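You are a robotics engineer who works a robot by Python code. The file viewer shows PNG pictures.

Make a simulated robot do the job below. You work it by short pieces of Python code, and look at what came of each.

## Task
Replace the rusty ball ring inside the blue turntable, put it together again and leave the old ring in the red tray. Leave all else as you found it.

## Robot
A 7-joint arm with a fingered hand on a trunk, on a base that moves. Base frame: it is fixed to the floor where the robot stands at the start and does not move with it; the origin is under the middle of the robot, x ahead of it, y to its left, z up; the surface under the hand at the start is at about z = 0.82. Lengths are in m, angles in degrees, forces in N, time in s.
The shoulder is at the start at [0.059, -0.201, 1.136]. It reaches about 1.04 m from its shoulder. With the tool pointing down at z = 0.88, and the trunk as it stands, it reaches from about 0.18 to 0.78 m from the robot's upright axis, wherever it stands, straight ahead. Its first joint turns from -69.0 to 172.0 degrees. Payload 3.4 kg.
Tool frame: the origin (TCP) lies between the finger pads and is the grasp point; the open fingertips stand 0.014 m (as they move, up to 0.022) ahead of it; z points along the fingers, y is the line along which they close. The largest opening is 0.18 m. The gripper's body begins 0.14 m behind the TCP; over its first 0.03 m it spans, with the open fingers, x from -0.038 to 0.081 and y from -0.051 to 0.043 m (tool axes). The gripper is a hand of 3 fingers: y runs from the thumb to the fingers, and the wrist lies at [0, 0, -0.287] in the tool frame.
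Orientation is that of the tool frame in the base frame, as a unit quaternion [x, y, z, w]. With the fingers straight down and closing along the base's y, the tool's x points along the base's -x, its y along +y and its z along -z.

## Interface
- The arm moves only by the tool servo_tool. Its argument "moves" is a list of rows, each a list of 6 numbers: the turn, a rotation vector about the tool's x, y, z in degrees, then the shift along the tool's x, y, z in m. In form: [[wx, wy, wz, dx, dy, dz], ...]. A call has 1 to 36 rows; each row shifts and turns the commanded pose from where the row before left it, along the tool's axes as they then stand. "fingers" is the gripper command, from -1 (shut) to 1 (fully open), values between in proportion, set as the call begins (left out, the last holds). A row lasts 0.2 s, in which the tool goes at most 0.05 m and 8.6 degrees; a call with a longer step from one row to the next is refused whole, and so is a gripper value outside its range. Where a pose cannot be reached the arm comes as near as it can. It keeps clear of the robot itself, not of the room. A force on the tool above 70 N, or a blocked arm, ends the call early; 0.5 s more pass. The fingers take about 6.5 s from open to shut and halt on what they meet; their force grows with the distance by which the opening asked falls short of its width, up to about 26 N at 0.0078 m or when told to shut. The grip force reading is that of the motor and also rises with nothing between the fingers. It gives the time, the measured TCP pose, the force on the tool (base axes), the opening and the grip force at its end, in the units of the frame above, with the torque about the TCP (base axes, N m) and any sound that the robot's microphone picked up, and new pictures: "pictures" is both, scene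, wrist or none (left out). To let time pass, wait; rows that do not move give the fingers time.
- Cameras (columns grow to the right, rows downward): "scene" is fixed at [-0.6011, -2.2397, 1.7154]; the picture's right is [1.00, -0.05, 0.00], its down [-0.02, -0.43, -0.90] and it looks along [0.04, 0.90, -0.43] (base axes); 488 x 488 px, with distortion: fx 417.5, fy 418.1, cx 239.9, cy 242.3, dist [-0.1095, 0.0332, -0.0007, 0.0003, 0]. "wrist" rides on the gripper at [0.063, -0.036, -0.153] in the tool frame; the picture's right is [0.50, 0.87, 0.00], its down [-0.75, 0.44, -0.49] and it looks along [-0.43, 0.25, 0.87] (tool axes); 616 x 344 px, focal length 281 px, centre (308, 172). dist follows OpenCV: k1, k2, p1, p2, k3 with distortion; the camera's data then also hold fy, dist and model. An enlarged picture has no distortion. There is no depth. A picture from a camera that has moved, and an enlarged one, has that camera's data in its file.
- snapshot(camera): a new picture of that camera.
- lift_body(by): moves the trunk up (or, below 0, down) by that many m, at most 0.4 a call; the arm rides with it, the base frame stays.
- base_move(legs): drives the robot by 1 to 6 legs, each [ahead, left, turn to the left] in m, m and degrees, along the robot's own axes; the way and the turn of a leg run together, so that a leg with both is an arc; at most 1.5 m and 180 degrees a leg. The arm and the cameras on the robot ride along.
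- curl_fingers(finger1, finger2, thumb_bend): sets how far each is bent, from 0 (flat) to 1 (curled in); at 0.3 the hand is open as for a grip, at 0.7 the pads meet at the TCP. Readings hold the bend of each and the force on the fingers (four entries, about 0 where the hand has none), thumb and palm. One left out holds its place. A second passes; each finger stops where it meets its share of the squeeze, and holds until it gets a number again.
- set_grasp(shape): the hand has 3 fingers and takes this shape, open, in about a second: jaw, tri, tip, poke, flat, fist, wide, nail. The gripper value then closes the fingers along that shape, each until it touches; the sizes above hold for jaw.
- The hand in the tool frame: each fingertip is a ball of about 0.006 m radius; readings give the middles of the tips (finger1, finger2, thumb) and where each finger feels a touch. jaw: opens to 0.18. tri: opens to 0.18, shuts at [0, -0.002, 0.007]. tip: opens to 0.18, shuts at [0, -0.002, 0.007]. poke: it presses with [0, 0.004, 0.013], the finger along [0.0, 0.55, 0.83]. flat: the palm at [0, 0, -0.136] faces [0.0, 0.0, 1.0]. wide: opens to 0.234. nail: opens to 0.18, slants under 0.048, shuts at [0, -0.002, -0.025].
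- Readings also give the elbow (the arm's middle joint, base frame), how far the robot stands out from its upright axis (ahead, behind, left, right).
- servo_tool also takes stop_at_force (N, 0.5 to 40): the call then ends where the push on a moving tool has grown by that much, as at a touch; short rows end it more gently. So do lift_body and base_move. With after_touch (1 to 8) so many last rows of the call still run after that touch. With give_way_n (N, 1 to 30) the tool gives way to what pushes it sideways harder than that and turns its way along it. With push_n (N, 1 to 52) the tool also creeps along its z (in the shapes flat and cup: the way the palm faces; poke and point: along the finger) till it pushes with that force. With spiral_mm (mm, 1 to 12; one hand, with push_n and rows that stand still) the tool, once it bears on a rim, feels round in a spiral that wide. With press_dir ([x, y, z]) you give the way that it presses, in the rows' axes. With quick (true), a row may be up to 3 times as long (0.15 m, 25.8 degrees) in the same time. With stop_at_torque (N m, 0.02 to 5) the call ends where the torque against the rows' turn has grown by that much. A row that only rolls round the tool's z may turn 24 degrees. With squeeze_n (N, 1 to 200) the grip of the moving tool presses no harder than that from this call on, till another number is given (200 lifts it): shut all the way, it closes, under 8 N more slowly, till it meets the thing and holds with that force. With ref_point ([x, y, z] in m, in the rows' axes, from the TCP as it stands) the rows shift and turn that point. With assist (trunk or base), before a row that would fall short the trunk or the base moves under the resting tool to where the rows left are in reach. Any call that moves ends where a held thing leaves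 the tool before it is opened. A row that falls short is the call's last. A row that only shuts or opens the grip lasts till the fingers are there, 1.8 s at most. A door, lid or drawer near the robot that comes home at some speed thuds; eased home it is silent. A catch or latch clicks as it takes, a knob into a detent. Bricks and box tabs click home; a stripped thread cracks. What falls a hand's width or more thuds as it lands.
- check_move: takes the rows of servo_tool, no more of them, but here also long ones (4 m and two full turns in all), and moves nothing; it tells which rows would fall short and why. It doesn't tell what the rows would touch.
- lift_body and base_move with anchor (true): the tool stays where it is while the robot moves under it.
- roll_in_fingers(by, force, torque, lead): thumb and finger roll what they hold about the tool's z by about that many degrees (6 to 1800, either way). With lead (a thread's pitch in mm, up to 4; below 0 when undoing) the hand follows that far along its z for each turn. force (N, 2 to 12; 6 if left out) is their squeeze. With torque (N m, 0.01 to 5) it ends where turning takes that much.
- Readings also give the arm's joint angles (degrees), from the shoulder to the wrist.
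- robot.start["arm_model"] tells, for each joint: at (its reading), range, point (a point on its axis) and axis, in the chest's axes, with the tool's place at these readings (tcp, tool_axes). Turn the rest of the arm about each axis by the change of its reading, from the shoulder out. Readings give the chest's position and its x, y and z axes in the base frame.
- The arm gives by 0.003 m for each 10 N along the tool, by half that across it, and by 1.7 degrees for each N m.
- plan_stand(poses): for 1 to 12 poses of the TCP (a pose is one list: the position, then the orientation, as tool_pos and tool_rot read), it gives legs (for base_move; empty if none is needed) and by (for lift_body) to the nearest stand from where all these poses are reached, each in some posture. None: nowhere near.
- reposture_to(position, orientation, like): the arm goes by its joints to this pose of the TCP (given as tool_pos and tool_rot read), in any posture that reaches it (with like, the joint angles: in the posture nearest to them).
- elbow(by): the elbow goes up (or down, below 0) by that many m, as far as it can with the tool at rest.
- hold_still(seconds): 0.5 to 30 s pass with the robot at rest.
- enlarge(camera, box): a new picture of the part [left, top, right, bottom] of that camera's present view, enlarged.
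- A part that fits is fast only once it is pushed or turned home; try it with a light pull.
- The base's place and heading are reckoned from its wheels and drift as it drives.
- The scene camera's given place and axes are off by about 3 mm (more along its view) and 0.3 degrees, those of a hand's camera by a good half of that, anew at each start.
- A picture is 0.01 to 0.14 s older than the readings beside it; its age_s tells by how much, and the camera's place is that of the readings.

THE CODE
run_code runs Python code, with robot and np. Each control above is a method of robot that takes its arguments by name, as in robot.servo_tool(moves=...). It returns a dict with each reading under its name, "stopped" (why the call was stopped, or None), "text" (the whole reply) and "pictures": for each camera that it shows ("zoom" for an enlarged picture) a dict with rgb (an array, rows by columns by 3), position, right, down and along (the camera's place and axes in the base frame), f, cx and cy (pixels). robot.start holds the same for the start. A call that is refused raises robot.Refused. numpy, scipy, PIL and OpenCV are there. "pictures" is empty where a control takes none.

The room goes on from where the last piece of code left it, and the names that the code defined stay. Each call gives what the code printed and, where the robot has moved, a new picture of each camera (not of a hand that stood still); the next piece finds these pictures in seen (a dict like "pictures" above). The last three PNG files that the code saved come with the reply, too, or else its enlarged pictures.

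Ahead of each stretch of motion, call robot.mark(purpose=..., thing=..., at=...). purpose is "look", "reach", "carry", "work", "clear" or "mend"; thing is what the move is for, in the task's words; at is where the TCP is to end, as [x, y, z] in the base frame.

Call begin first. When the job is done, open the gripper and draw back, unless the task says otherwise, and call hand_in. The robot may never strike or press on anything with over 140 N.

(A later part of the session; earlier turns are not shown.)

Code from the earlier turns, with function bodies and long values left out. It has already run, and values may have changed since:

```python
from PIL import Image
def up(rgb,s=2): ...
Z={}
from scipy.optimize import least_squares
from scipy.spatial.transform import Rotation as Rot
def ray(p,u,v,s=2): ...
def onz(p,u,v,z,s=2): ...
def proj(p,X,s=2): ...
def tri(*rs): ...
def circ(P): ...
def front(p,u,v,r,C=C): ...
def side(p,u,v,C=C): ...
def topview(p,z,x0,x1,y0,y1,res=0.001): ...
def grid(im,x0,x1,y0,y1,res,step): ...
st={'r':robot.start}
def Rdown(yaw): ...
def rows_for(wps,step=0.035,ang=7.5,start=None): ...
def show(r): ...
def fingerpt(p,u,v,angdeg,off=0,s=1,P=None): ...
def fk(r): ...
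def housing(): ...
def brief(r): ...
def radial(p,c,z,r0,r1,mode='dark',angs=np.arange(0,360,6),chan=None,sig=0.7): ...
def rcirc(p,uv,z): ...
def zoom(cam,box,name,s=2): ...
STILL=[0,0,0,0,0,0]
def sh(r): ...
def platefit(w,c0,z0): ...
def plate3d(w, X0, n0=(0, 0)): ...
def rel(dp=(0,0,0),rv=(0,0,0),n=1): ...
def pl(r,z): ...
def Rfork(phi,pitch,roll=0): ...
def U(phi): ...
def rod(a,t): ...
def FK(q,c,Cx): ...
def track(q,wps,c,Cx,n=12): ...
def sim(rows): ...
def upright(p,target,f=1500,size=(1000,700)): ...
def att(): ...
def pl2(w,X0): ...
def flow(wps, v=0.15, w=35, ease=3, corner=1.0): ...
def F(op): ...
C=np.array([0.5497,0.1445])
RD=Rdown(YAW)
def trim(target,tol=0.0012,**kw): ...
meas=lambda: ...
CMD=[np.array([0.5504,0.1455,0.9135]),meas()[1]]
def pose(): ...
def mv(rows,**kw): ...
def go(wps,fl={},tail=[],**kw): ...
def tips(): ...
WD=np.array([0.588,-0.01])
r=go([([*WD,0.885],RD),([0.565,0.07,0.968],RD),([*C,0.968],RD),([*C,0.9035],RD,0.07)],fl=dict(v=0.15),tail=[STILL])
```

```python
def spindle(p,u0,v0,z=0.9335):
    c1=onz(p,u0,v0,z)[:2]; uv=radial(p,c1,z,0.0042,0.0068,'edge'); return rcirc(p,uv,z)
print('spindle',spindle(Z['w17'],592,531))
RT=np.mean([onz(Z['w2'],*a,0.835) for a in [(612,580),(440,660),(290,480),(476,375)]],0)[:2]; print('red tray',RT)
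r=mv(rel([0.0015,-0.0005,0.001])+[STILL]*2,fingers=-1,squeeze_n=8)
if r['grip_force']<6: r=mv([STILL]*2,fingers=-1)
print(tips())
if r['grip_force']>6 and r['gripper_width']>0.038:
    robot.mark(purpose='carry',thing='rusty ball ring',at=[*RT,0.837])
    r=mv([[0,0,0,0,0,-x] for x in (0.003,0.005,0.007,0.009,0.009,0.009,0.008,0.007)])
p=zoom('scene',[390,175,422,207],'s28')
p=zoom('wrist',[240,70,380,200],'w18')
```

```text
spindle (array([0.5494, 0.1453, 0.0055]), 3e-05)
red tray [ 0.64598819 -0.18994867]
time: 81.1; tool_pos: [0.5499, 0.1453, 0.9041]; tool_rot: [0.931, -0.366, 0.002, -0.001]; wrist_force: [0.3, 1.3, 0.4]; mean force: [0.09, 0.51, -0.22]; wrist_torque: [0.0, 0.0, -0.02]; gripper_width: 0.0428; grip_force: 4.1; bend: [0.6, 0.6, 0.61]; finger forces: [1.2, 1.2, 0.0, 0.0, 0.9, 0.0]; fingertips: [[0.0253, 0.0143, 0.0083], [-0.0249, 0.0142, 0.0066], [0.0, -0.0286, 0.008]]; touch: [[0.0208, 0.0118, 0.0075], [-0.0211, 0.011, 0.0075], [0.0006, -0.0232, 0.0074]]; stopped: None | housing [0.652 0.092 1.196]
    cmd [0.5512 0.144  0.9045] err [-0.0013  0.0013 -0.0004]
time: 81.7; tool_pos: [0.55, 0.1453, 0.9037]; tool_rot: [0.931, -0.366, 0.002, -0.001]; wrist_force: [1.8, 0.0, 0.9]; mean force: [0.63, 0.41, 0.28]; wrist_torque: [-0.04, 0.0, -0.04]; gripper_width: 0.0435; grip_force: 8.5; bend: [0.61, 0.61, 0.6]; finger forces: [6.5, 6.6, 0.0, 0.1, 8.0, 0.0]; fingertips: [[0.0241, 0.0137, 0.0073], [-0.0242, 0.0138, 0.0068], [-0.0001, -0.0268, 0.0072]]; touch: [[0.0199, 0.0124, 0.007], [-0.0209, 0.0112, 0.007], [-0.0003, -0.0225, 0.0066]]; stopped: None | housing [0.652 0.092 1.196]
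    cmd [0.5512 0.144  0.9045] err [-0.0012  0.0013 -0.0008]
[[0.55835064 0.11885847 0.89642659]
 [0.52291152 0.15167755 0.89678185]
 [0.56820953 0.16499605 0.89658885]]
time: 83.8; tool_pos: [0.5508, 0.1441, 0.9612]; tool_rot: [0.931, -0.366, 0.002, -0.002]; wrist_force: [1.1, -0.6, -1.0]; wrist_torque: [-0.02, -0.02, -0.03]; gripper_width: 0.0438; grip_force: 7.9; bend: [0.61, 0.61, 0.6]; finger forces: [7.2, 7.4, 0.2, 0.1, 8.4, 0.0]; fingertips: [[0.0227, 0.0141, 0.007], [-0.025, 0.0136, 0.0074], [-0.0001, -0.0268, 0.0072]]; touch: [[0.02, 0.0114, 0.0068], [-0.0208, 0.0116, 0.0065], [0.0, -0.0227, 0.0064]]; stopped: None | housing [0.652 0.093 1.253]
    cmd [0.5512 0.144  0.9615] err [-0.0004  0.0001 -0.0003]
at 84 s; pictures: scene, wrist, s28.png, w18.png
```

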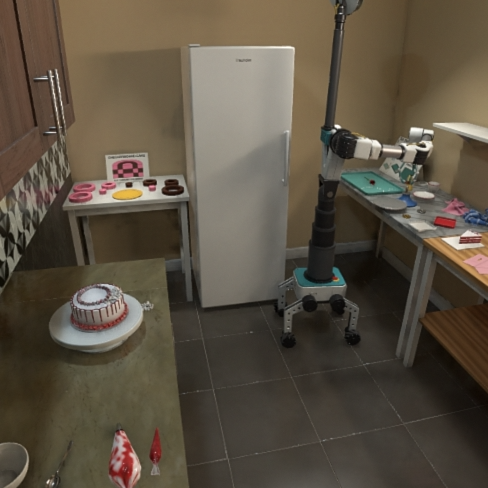

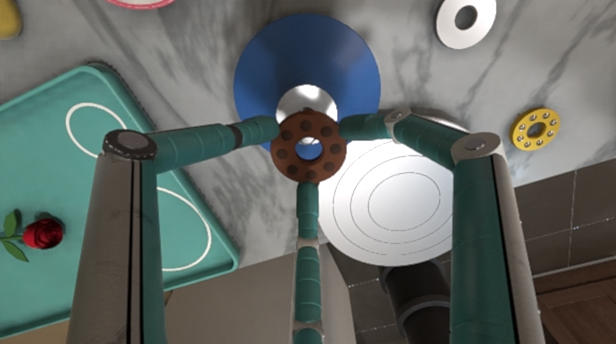

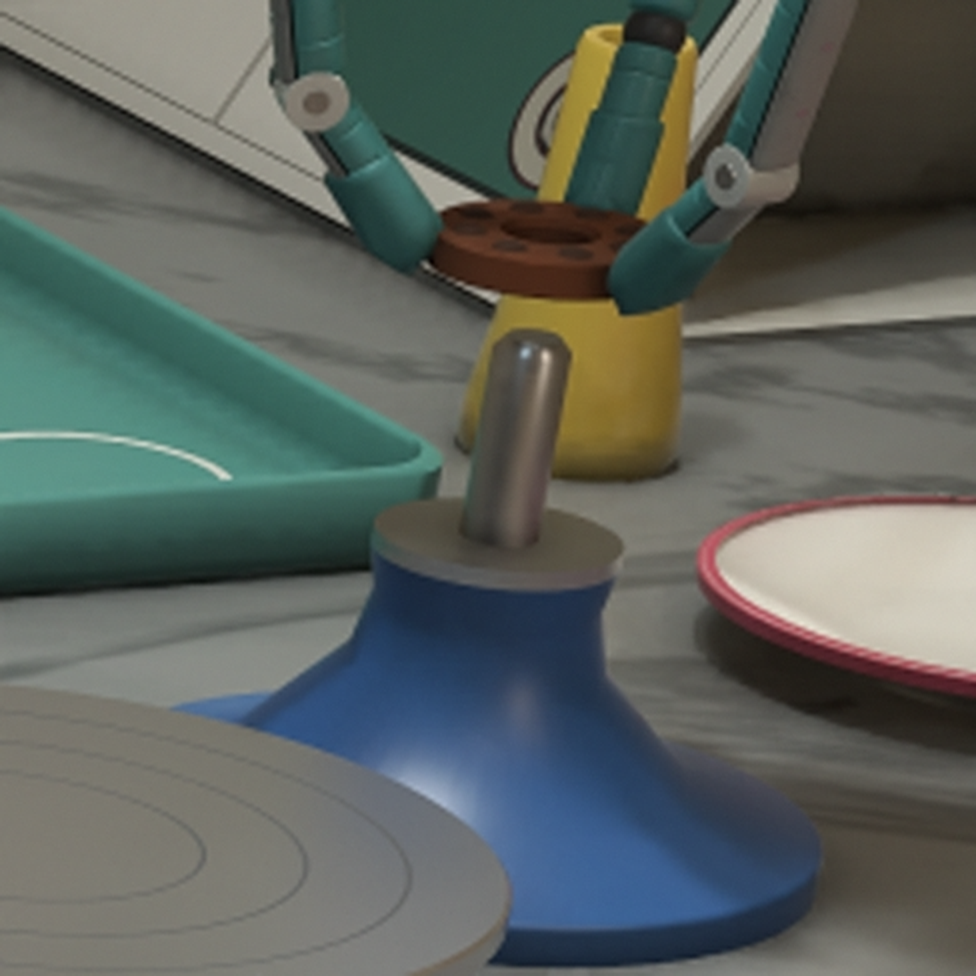

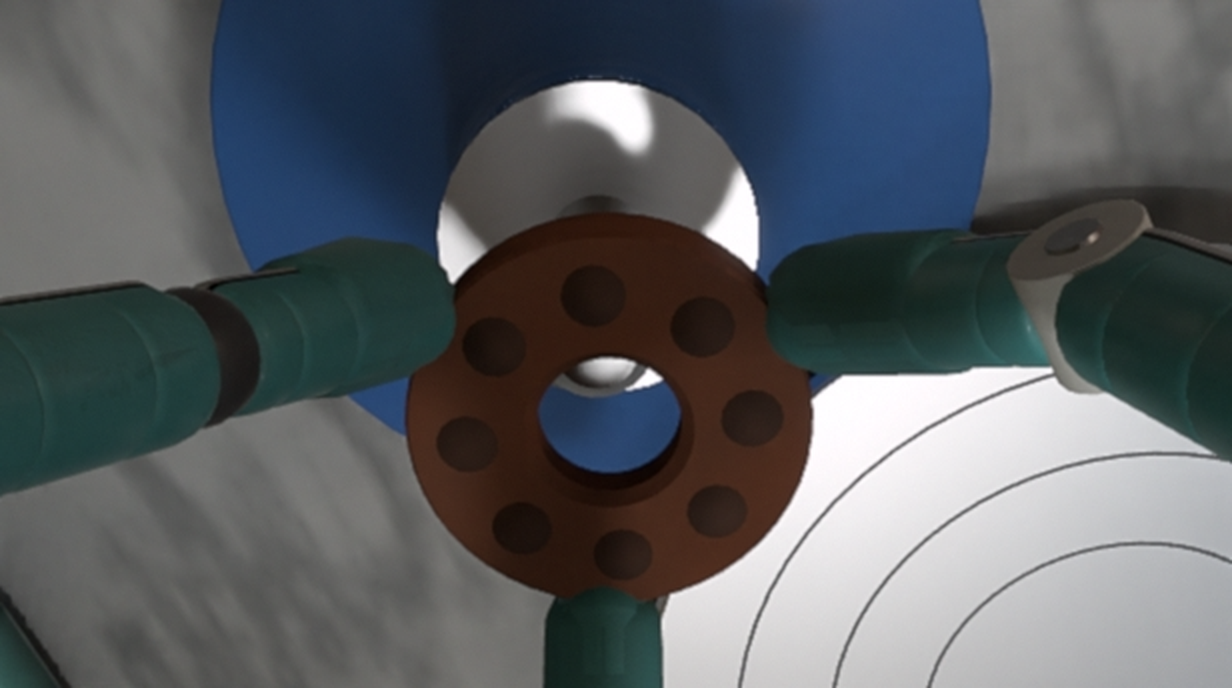

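```python
RT2=RT+[-0.0015,-0.002]
r=go([([0.57,0.05,0.95],RD),([0.61,-0.09,0.90],RD),([*RT2,0.885],RD),([*RT2,0.858],RD,0.08)],fl=dict(v=0.16),pictures='wrist')
w=r['pictures']['wrist']
a=(0.55,0.75,-0.29,-0.09)
Image.fromarray(grid(topview(w,0.835,*a,res=0.00025),*a,0.00025,0.05)).save('t3.png')
```

```text
time: 87.4; tool_pos: [0.6462, -0.1909, 0.8572]; tool_rot: [0.931, -0.366, 0.002, -0.001]; wrist_force: [-0.5, 0.4, -0.4]; wrist_torque: [0.01, -0.01, 0.01]; gripper_width: 0.0433; grip_force: 7.7; bend: [0.61, 0.61, 0.61]; finger forces: [6.7, 6.9, 0.0, 0.1, 7.8, 0.0]; fingertips: [[0.0239, 0.0133, 0.0066], [-0.025, 0.0136, 0.0074], [-0.0001, -0.0268, 0.0072]]; touch: [[0.0196, 0.0119, 0.0074], [-0.0206, 0.0113, 0.0065], [0.0003, -0.0233, 0.0062]]; stopped: None | housing [ 0.701 -0.291  1.149]
    cmd [ 0.6445 -0.1919  0.858 ] err [ 0.0017  0.001  -0.0008]
at 87 s; pictures: scene, wrist, t3.png
```

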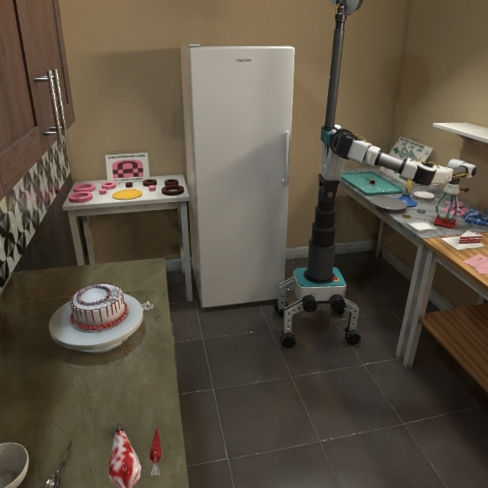

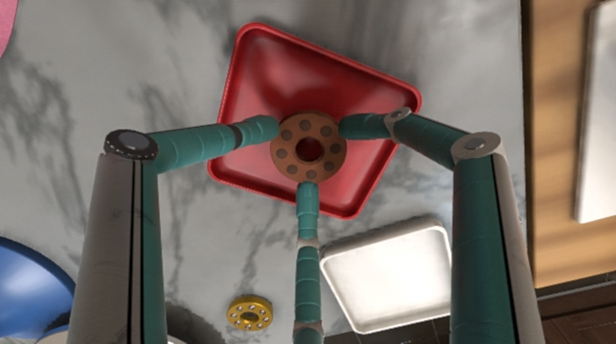

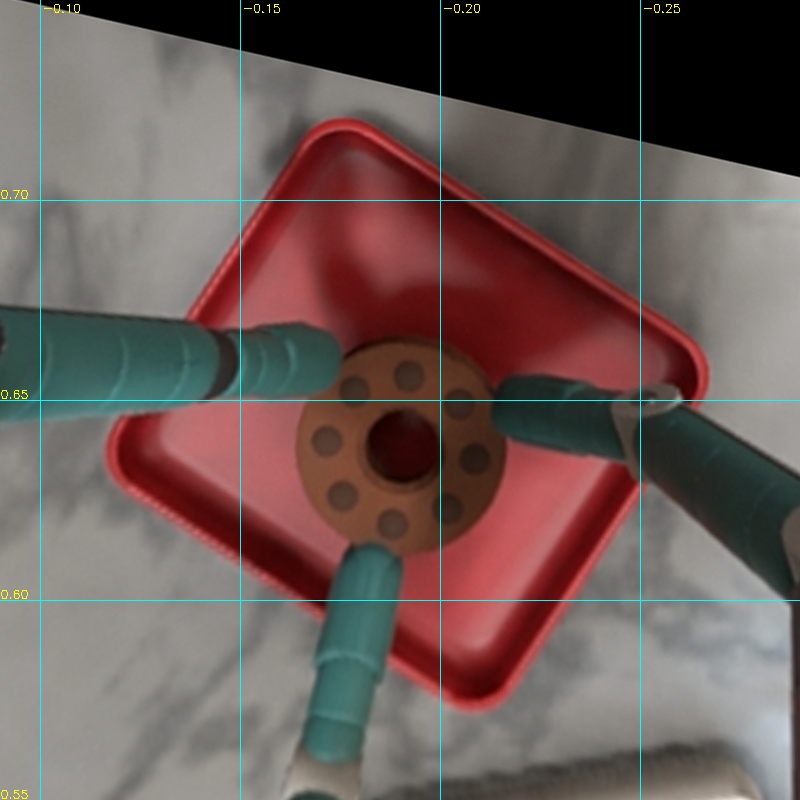

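```python
r=mv(rel([0,0,-0.014],n=2)+rel([0,0,-0.012],n=6),stop_at_force=2.5)
CMD[0][:2]=RT2; CMD[1]=RD
assert meas()[0][2]<0.842
robot.mark(purpose='clear',thing='rusty ball ring',at=[*RT2,0.875])
r=mv([STILL],fingers=F(0.059))
assert r['gripper_width']>0.053
NR=np.array([0.4633,-0.0864])
robot.mark(purpose='reach',thing='new ball ring',at=[*NR,0.834])
r=go([([*RT2,0.885],RD,0.1),([*(NR+[0.01,-0.005]),0.89],RD),([*NR,0.862],RD,0.08)],fl=dict(v=0.16),pictures='wrist')
p=zoom('wrist',[240,60,380,190],'w19')
uv=radial(p,NR,0.829,0.019,0.029,'fall',chan=[1,0.3,-1.3]); print(rcirc(p,uv,0.829))
p=zoom('scene',[385,190,465,240],'s29')
```

```text
time: 89.6; tool_pos: [0.6455, -0.1904, 0.8382]; tool_rot: [0.931, -0.366, 0.002, -0.001]; wrist_force: [0.1, -0.7, -0.9]; wrist_torque: [0.0, -0.02, 0.02]; gripper_width: 0.0435; grip_force: 8.0; bend: [0.61, 0.61, 0.6]; finger forces: [6.5, 7.0, 0.0, 0.0, 8.3, 0.0]; fingertips: [[0.0239, 0.0133, 0.0066], [-0.025, 0.0136, 0.0074], [-0.0001, -0.0268, 0.0072]]; touch: [[0.0198, 0.0119, 0.0073], [-0.0214, 0.0109, 0.0074], [-0.0002, -0.023, 0.0072]]; stopped: stopped in row 8: the force on the tool changed by as much as was asked; the commanded pose now lies on the row's line, as far along as the tool got | housing [ 0.7   -0.291  1.13 ]
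   >> stopped in row 8: the force on the tool changed by as much as was asked; the commanded pose now lies on the row's line, as far along as the tool got
    cmd [ 0.6455 -0.1904  0.8382] err [0. 0. 0.]
time: 91.3; tool_pos: [0.6456, -0.1901, 0.8383]; tool_rot: [0.931, -0.366, 0.002, -0.001]; wrist_force: [1.2, 0.3, 2.5]; mean force: [0.13, 0.18, 0.85]; wrist_torque: [-0.02, 0.09, -0.03]; gripper_width: 0.0622; grip_force: 0.1; bend: [0.56, 0.56, 0.57]; finger forces: [0.1, 2.0, 0.0, 0.0, 0.0, 0.1]; fingertips: [[0.0329, 0.0202, 0.0066], [-0.0342, 0.0187, 0.0066], [0.0, -0.0353, 0.0074]]; touch: [None, [-0.0338, 0.02, 0.0132], None]; stopped: None | housing [ 0.7   -0.291  1.13 ]
    cmd [ 0.6445 -0.1919  0.8382] err [0.0011 0.0018 0.0001]
time: 94.6; tool_pos: [0.4627, -0.0842, 0.8601]; tool_rot: [0.931, -0.366, 0.002, -0.001]; wrist_force: [0.7, -0.2, 0.2]; wrist_torque: [0.01, 0.01, 0.03]; gripper_width: 0.0597; grip_force: 0.1; bend: [0.57, 0.57, 0.57]; finger forces: [0.1, 0.0, 0.0, 0.0, 0.0, 0.0]; fingertips: [[0.032, 0.0181, 0.0071], [-0.0323, 0.0179, 0.008], [0.0, -0.0353, 0.0074]]; stopped: None | housing [ 0.566 -0.133  1.153]
    cmd [ 0.4633 -0.0864  0.862 ] err [-0.0006  0.0022 -0.0019]
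(array([ 0.4616, -0.0873,  0.0239]), 6e-05)
at 95 s; pictures: scene, wrist, w19.png, s29.png
```

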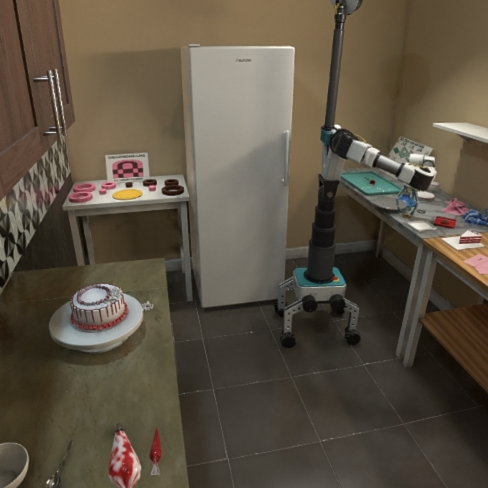

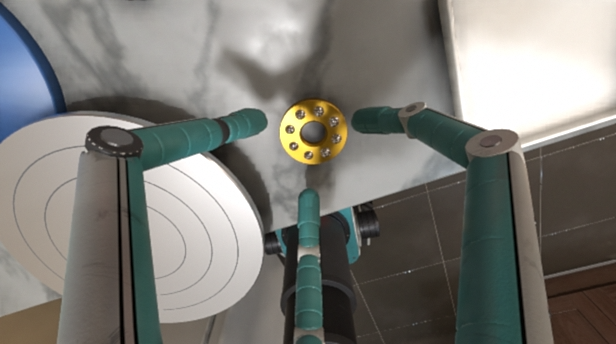

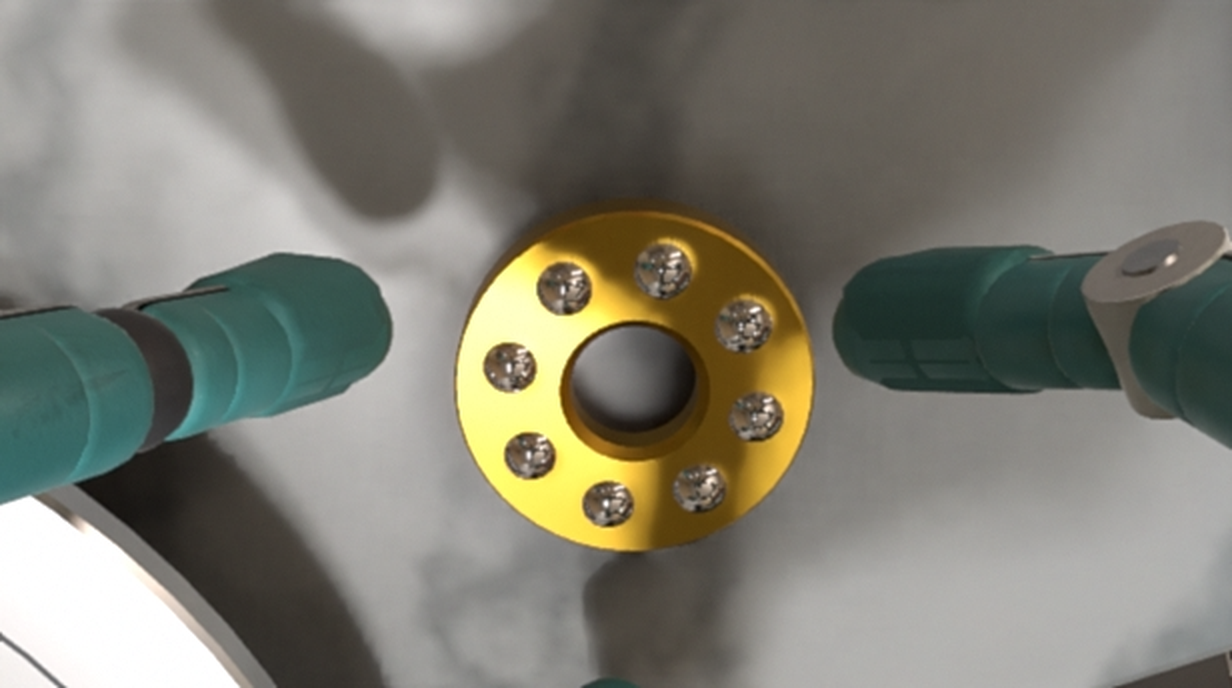

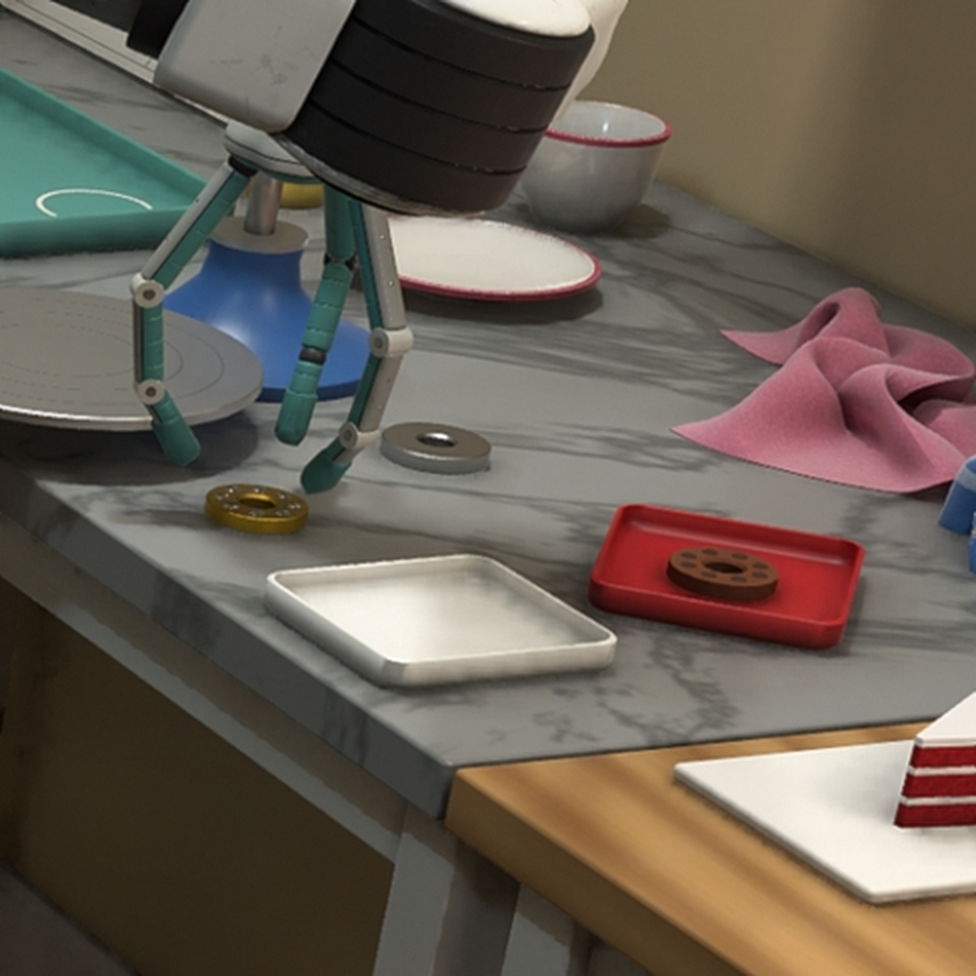

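```python
r=mv(rel([-0.0005,-0.003,-0.018],n=2)+rel([0,0,-0.013],n=6),stop_at_force=3)
print(tips())
assert meas()[0][2]<0.8355
r=mv(rel([0,0,-0.0008])+[STILL]*3,fingers=-1,squeeze_n=8)
print(tips())
p=zoom('scene',[392,200,424,232],'s30')
```

```text
time: 97.3; tool_pos: [0.4621, -0.0877, 0.8358]; tool_rot: [0.931, -0.366, 0.001, -0.001]; wrist_force: [-0.5, 0.0, 0.5]; wrist_torque: [-0.01, 0.02, -0.01]; gripper_width: 0.0593; grip_force: 0.0; bend: [0.57, 0.57, 0.57]; finger forces: [0.1, 0.4, 0.0, 0.0, 0.1, 0.0]; fingertips: [[0.032, 0.0181, 0.0071], [-0.0315, 0.0184, 0.007], [0.0, -0.0353, 0.0074]]; touch: [None, [-0.0312, 0.0189, 0.0152], None]; stopped: stopped in row 8: the force on the tool changed by as much as was asked; the commanded pose now lies on the row's line, as far along as the tool got | housing [ 0.565 -0.137  1.127]
   >> stopped in row 8: the force on the tool changed by as much as was asked; the commanded pose now lies on the row's line, as far along as the tool got
    cmd [ 0.4621 -0.0877  0.8358] err [0. 0. 0.]
[[ 0.47322521 -0.12273836  0.82868924]
 [ 0.42652097 -0.07971438  0.82871676]
 [ 0.48615849 -0.06184221  0.82849153]]
Traceback (most recent call last):
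  File "code45", line 4, in <module>
    assert meas()[0][2]<0.8355
           ^^^^^^^^^^^^^^^^^^^
AssertionError
at 97 s; pictures: scene, wrist
```

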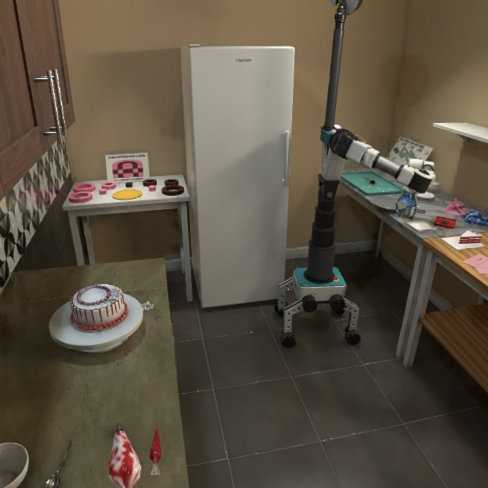

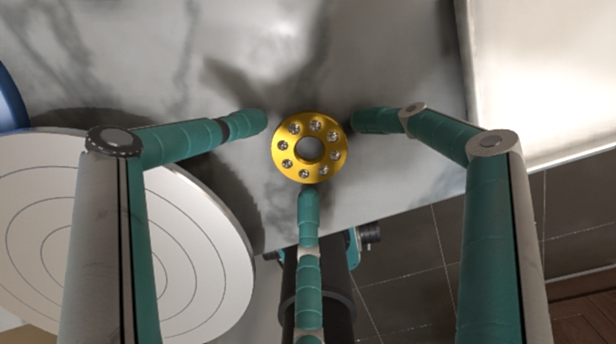

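```python
r=mv(rel([0,0,-0.0018])+[STILL]*4,fingers=-1,squeeze_n=8)
print(tips())
p=zoom('scene',[392,200,424,232],'s30')
p=zoom('wrist',[240,90,380,200],'w20')
```

```text
time: 98.8; tool_pos: [0.4625, -0.0873, 0.8354]; tool_rot: [0.931, -0.366, 0.002, -0.001]; wrist_force: [-0.1, -0.4, 2.6]; mean force: [-0.67, 0.09, 2.79]; wrist_torque: [-0.04, 0.06, -0.01]; gripper_width: 0.0432; grip_force: 7.7; bend: [0.61, 0.6, 0.61]; finger forces: [7.9, 7.9, 0.0, 0.0, 7.4, 0.1]; fingertips: [[0.0224, 0.0141, 0.007], [-0.0246, 0.0142, 0.0066], [0.0005, -0.0261, 0.0072]]; touch: [[0.02, 0.0122, 0.0083], [-0.022, 0.013, 0.0075], [0.0001, -0.0216, 0.0067]]; stopped: None | housing [ 0.565 -0.138  1.125]
    cmd [ 0.4621 -0.0877  0.834 ] err [0.0004 0.0004 0.0014]
[[ 0.46933204 -0.11287685  0.82842018]
 [ 0.43484532 -0.08094303  0.82867932]
 [ 0.4806722  -0.06852515  0.82828831]]
at 99 s; pictures: scene, wrist, s30.png, w20.png
```

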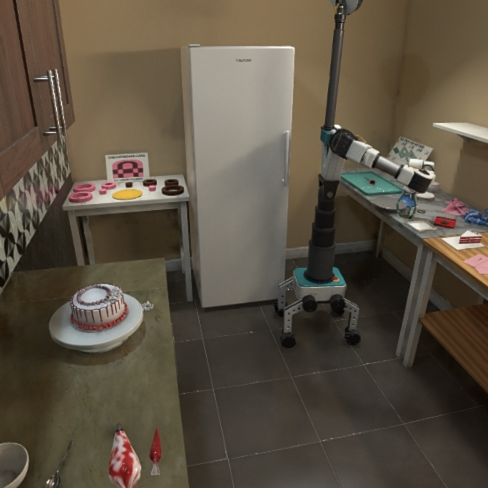

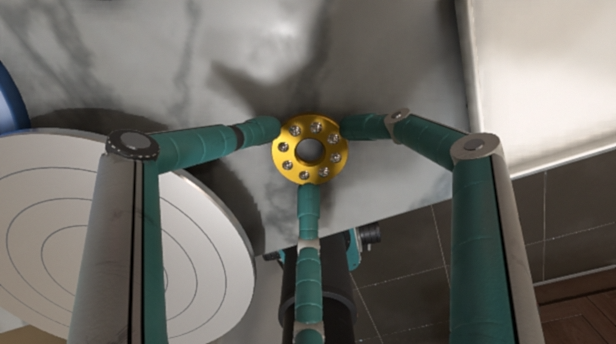

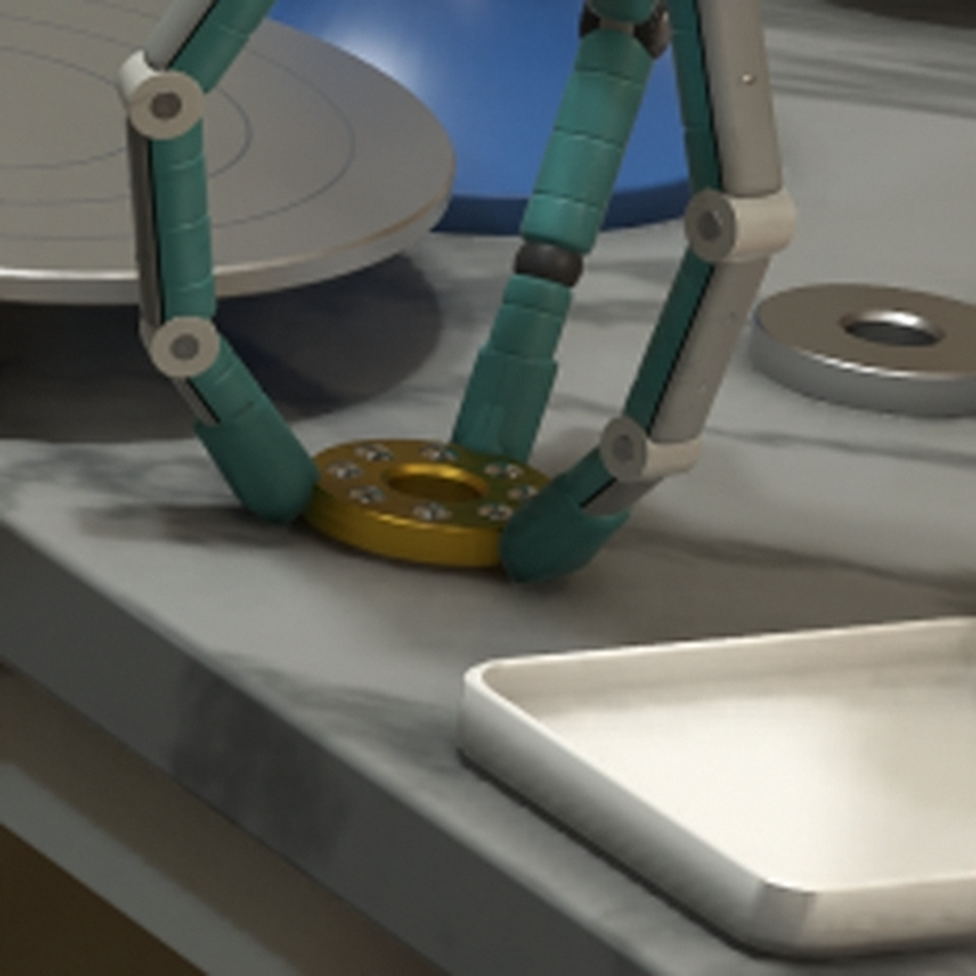

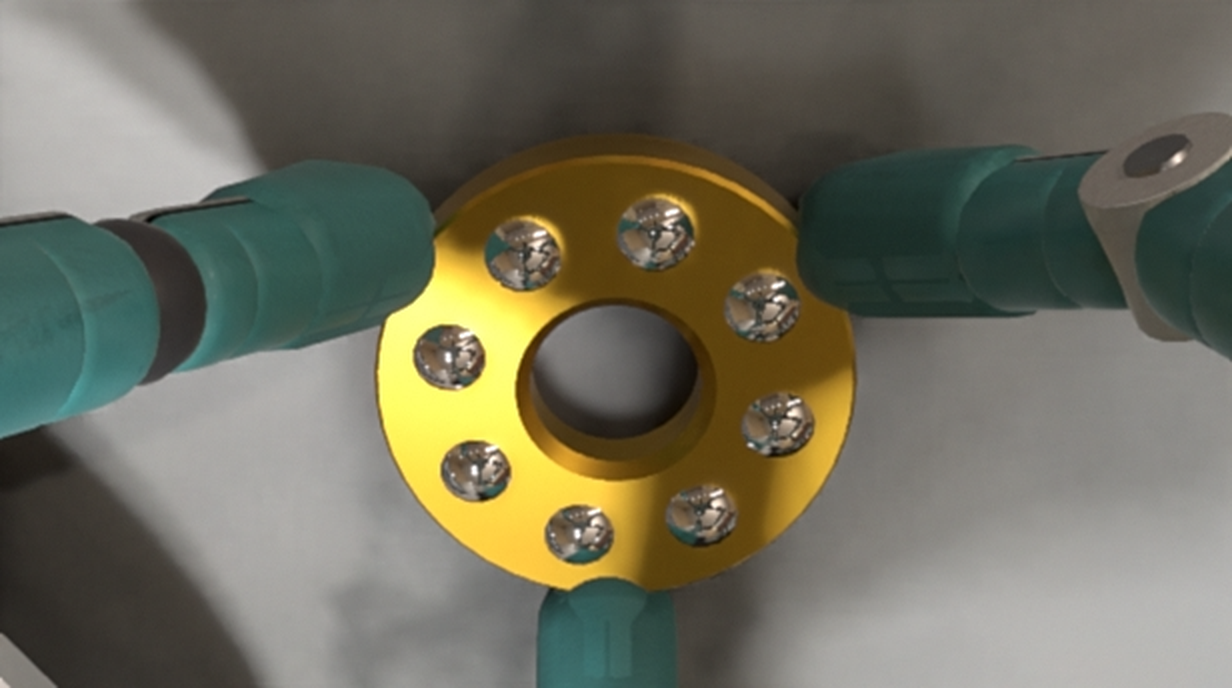

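```python
def held(p,zt,r0,r1,chan,mode='fall'):
    P,R=meas(); z=P[2]-zt
    uv=radial(p,P[:2],z,r0,r1,mode,chan=chan); c,e=rcirc(p,uv,z)
    print('held centre',c,'off',(c[:2]-P[:2]).round(4),e); return c
c_a=held(Z['w20'],0.005,0.02,0.028,[1,0,-1])
robot.mark(purpose='carry',thing='new ball ring',at=[*C,0.905])
r=mv([[0,0,0,0,0,-x] for x in (0.005,0.008,0.008)])
p=zoom('wrist',[240,90,380,200],'w21'); c_b=held(p,0.005,0.02,0.028,[1,0,-1])
assert r['grip_force']>6 and abs(c_b[2]-c_a[2])<0.00025
r=go([([0.475,-0.07,0.92],RD),([0.53,0.08,0.97],RD),([*C,0.97],RD),([*C,0.957],RD,0.05)],fl=dict(v=0.14),tail=[STILL])
p=zoom('wrist',[240,70,380,200],'w22'); c_c=held(p,0.005,0.02,0.028,[1,0,-1])
p=zoom('scene',[390,175,422,207],'s31')
```

```text
held centre [ 0.4607 -0.0886  0.0237] off [-0.0018 -0.0013] 9e-05
time: 99.9; tool_pos: [0.4642, -0.0886, 0.8538]; tool_rot: [0.931, -0.366, 0.002, -0.001]; wrist_force: [1.0, -0.2, -1.1]; wrist_torque: [-0.01, -0.01, 0.0]; gripper_width: 0.0431; grip_force: 8.2; bend: [0.61, 0.6, 0.61]; finger forces: [7.1, 6.9, 0.0, 0.0, 7.5, 0.1]; fingertips: [[0.0224, 0.0141, 0.007], [-0.0246, 0.0142, 0.0066], [0.0005, -0.0261, 0.0072]]; touch: [[0.0194, 0.0121, 0.0073], [-0.0206, 0.0122, 0.0069], [0.0005, -0.0214, 0.007]]; stopped: None | housing [ 0.566 -0.139  1.144]
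    cmd [ 0.462  -0.0877  0.855 ] err [ 0.0022 -0.0009 -0.0012]
held centre [ 0.4624 -0.0902  0.0238] off [-0.0018 -0.0016] 0.00013
time: 103.6; tool_pos: [0.5497, 0.1444, 0.9557]; tool_rot: [0.929, -0.369, 0.0, -0.002]; wrist_force: [-0.6, 0.3, 0.4]; wrist_torque: [-0.01, -0.02, 0.03]; gripper_width: 0.0429; grip_force: 7.8; bend: [0.61, 0.6, 0.61]; finger forces: [7.7, 7.4, 0.1, 0.1, 7.2, 0.1]; fingertips: [[0.0224, 0.0141, 0.007], [-0.0243, 0.0153, 0.0066], [-0.0001, -0.0245, 0.0073]]; touch: [[0.0196, 0.0134, 0.0075], [-0.0207, 0.0127, 0.0063], [0.0002, -0.0219, 0.0077]]; stopped: None | housing [0.652 0.092 1.246]
    cmd [0.5497 0.1445 0.957 ] err [ 0.     -0.0001 -0.0013]
held centre [0.5483 0.1444 0.0237] off [-0.0014  0.    ] 0.0001
at 104 s; pictures: scene, wrist, w21.png, w22.png, s31.png
```

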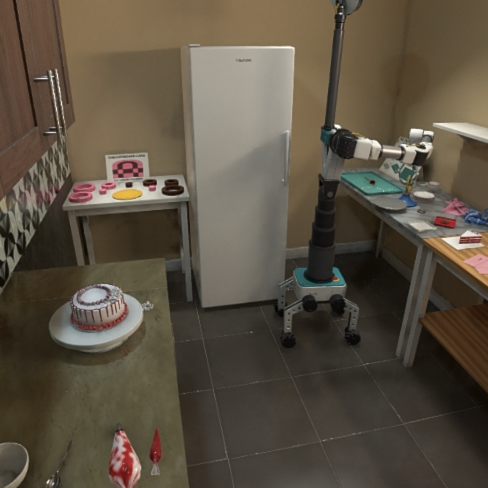

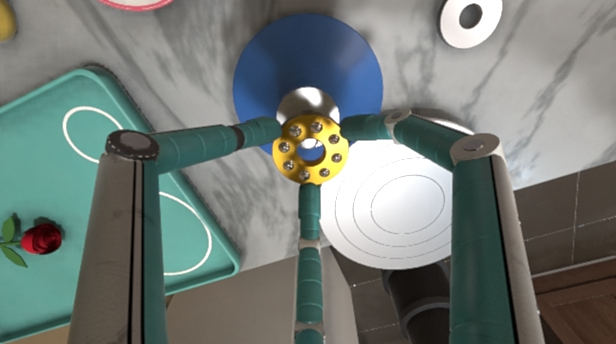

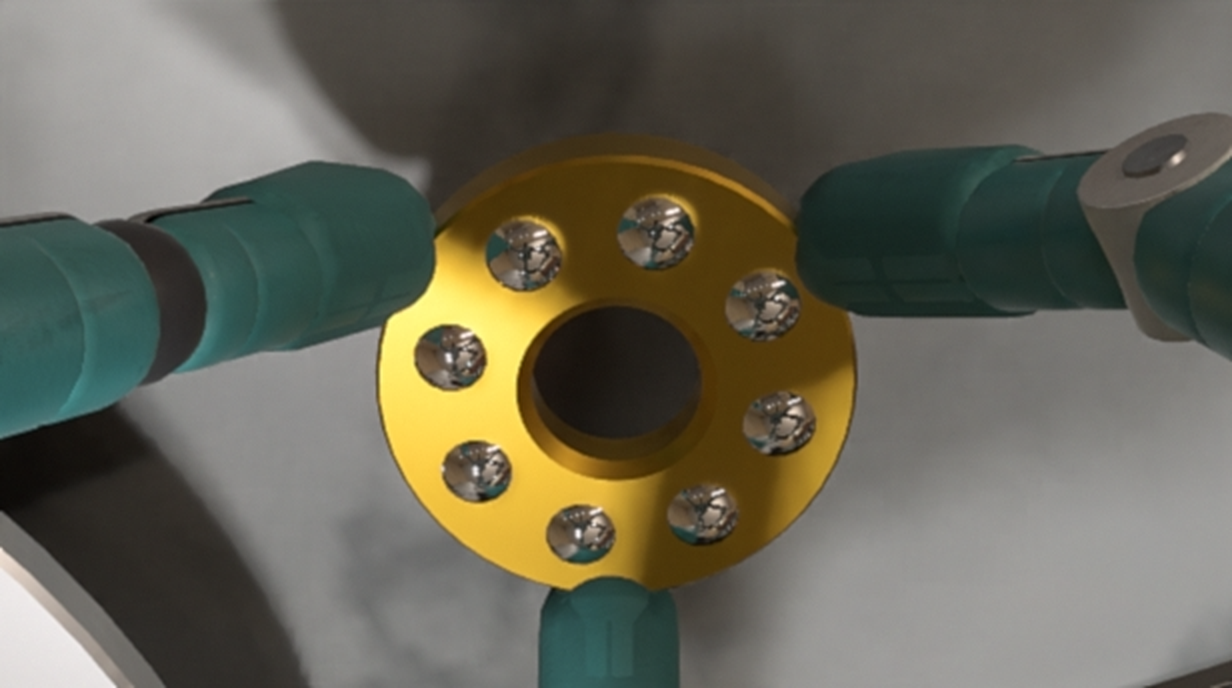

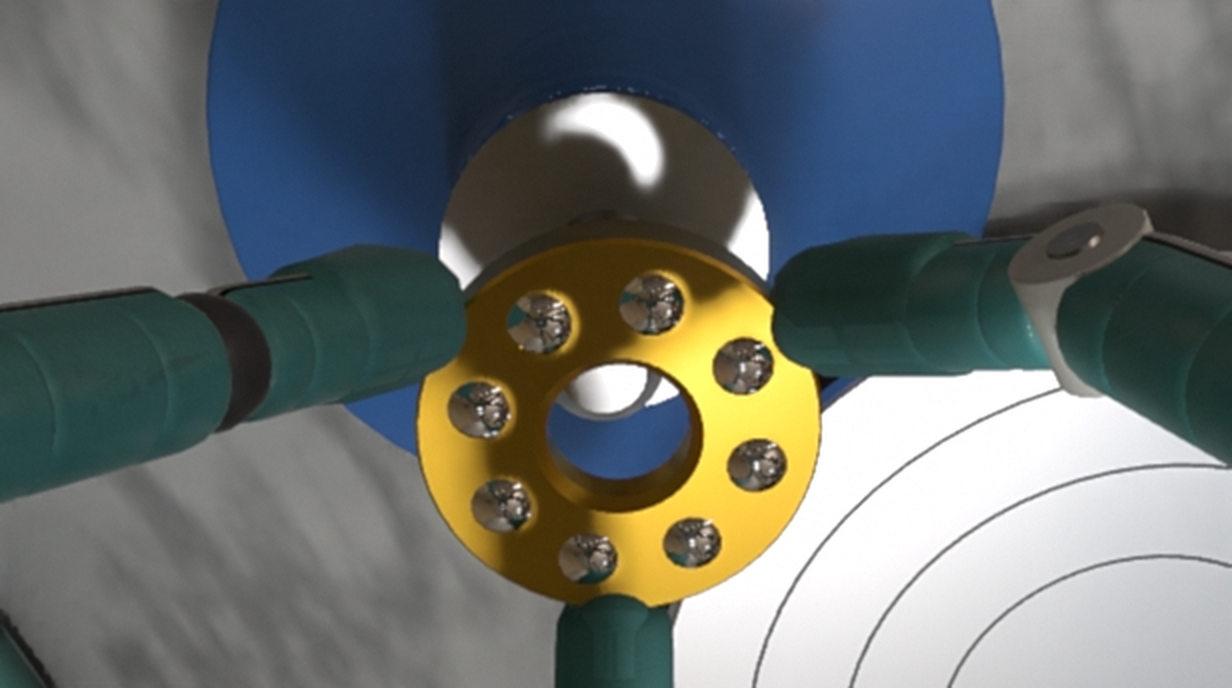

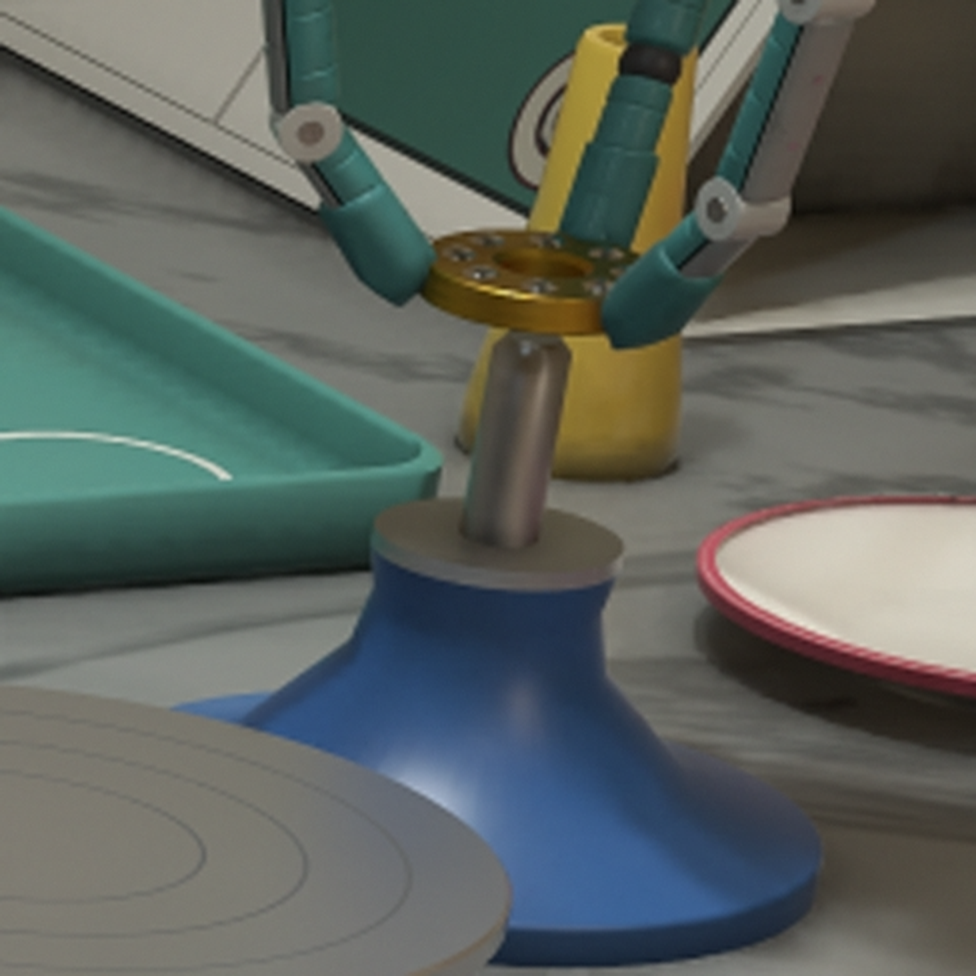

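```python
def arcfix(p,pts,z,r0,c0):
    P=np.array([onz(p,*a,z) for a in pts])[:,:2]
    return least_squares(lambda q:np.hypot(*(P-q).T)-r0,c0).x
sp=arcfix(Z['w22'],[(647,370),(640,396),(622,411),(603,414),(582,407),(568,392)],0.9335,0.0056,C); print(sp)
e=sp-c_c[:2]; print(e); assert np.abs(e).max()<0.003
r=mv(rel([*e,-0.004],n=2)+rel([0,0,-0.042],n=10)+rel([0,0,-0.010],n=5),stop_at_force=3)
p=zoom('wrist',[240,70,380,200],'w23')
p=zoom('scene',[390,175,422,207],'s32')
```

```text
[0.54915071 0.14580713]
[0.00085071 0.00140713]
time: 107.6; tool_pos: [0.5514, 0.1455, 0.9032]; tool_rot: [0.93, -0.368, -0.001, -0.001]; wrist_force: [0.2, 0.5, 0.3]; wrist_torque: [0.01, 0.02, -0.01]; gripper_width: 0.0434; grip_force: 7.7; bend: [0.61, 0.6, 0.61]; finger forces: [8.4, 7.8, 0.0, 0.1, 7.0, 0.0]; fingertips: [[0.0224, 0.0141, 0.007], [-0.025, 0.0157, 0.0064], [0.0004, -0.0264, 0.0067]]; touch: [[0.0198, 0.0131, 0.0073], [-0.0212, 0.0129, 0.0072], [0.0003, -0.0214, 0.0059]]; stopped: stopped in row 17: the force on the tool changed by as much as was asked; the commanded pose now lies on the row's line, as far along as the tool got | housing [0.652 0.092 1.192]
   >> stopped in row 17: the force on the tool changed by as much as was asked; the commanded pose now lies on the row's line, as far along as the tool got
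    cmd [0.5514 0.1455 0.9032] err [0. 0. 0.]
at 108 s; pictures: scene, wrist, w23.png, s32.png
```

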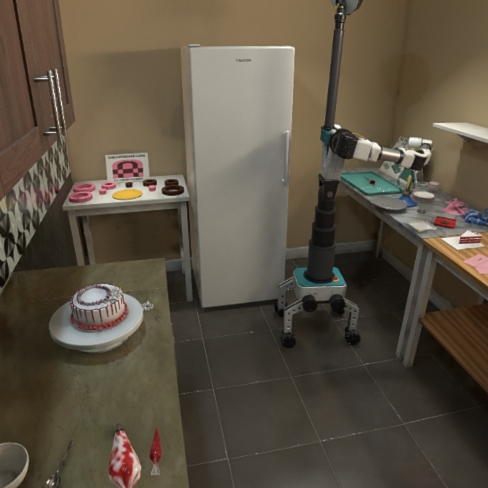

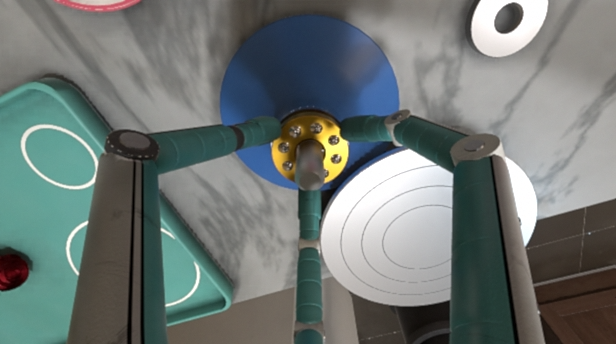

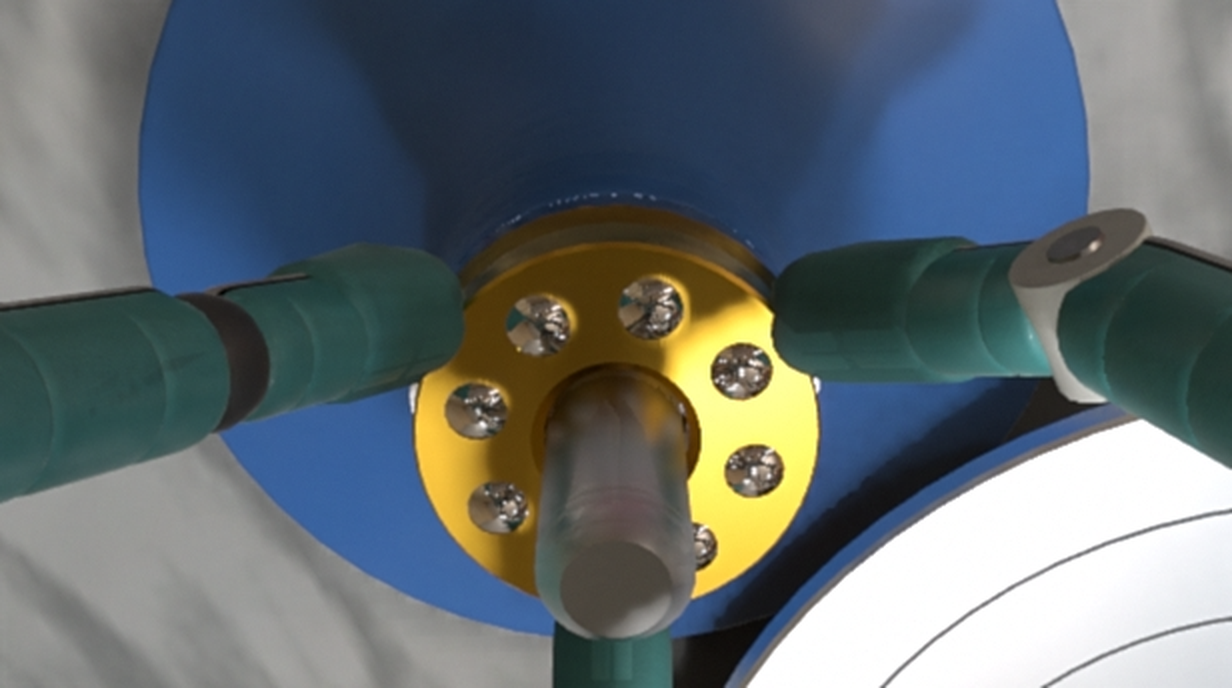

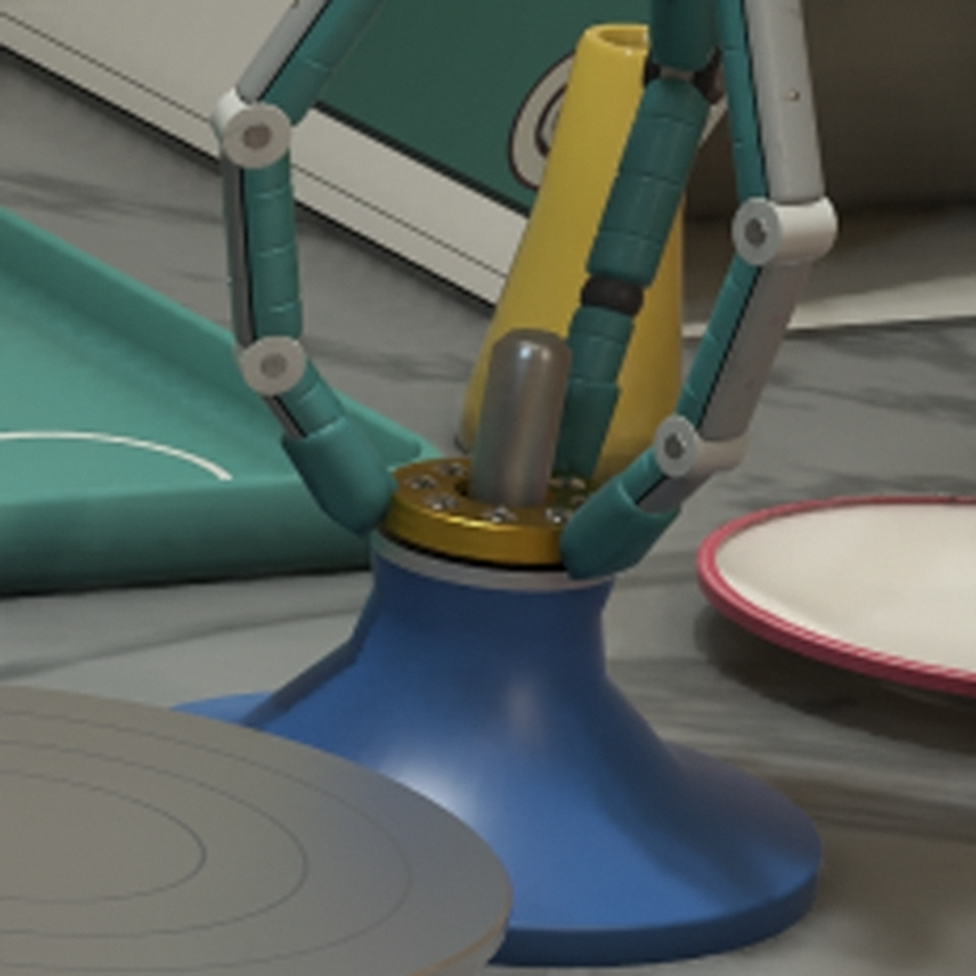

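```python
w=seen['wrist']; uv=radial(w,WD,0.829,0.019,0.032,'fall'); cw,e=rcirc(w,uv,0.829); print(cw,e)
assert np.abs(cw[:2]-WD).max()<0.006
CMD[0][:2]=[0.5506,0.1459]; CMD[1]=RD
robot.mark(purpose='clear',thing='new ball ring',at=[*C,0.965])
r=mv([STILL],fingers=F(0.068)); assert r['gripper_width']>0.06
robot.mark(purpose='reach',thing='steel washer',at=[*cw[:2],0.834])
r=go([([*CMD[0][:2],0.97],RD,0.12),([0.57,0.06,0.965],RD),([*cw[:2],0.90],RD),([*cw[:2],0.86],RD,0.1)],fl=dict(v=0.16))
p=zoom('wrist',[240,60,380,190],'w24')
uv=radial(p,cw[:2],0.829,0.020,0.031,'fall'); cw2,e=rcirc(p,uv,0.829); print(cw2,e)
p=zoom('scene',[390,175,434,219],'s33')
```

```text
[ 0.5884 -0.009   0.0259] 5e-05
time: 109.0; tool_pos: [0.5523, 0.144, 0.9037]; tool_rot: [0.929, -0.369, 0.001, -0.002]; wrist_force: [0.2, 0.2, -0.6]; mean force: [0.08, 0.13, 0.18]; wrist_torque: [-0.01, 0.02, 0.04]; gripper_width: 0.0686; grip_force: 0.1; bend: [0.55, 0.55, 0.55]; finger forces: [0.1, 0.0, 0.0, 0.0, 0.1, 0.0]; fingertips: [[0.035, 0.0213, 0.0068], [-0.0356, 0.0201, 0.0067], [0.0, -0.0401, 0.007]]; stopped: None | housing [0.653 0.091 1.192]
    cmd [0.5506 0.1459 0.9032] err [ 0.0017 -0.0019  0.0005]
time: 112.4; tool_pos: [0.5907, -0.0095, 0.8596]; tool_rot: [0.929, -0.369, 0.001, -0.002]; wrist_force: [0.0, -0.3, 0.3]; wrist_torque: [0.03, -0.02, 0.01]; gripper_width: 0.0687; grip_force: 0.1; bend: [0.55, 0.55, 0.54]; finger forces: [0.1, 0.0, 0.1, 0.0, 0.0, 0.1]; fingertips: [[0.035, 0.0213, 0.0068], [-0.0356, 0.0201, 0.0067], [-0.0001, -0.0409, 0.0068]]; stopped: None | housing [ 0.679 -0.083  1.151]
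    cmd [ 0.5884 -0.009   0.86  ] err [ 0.0023 -0.0005 -0.0004]
[ 0.589  -0.0094  0.0256] 4e-05
at 112 s; pictures: scene, wrist, w24.png, s33.png
```

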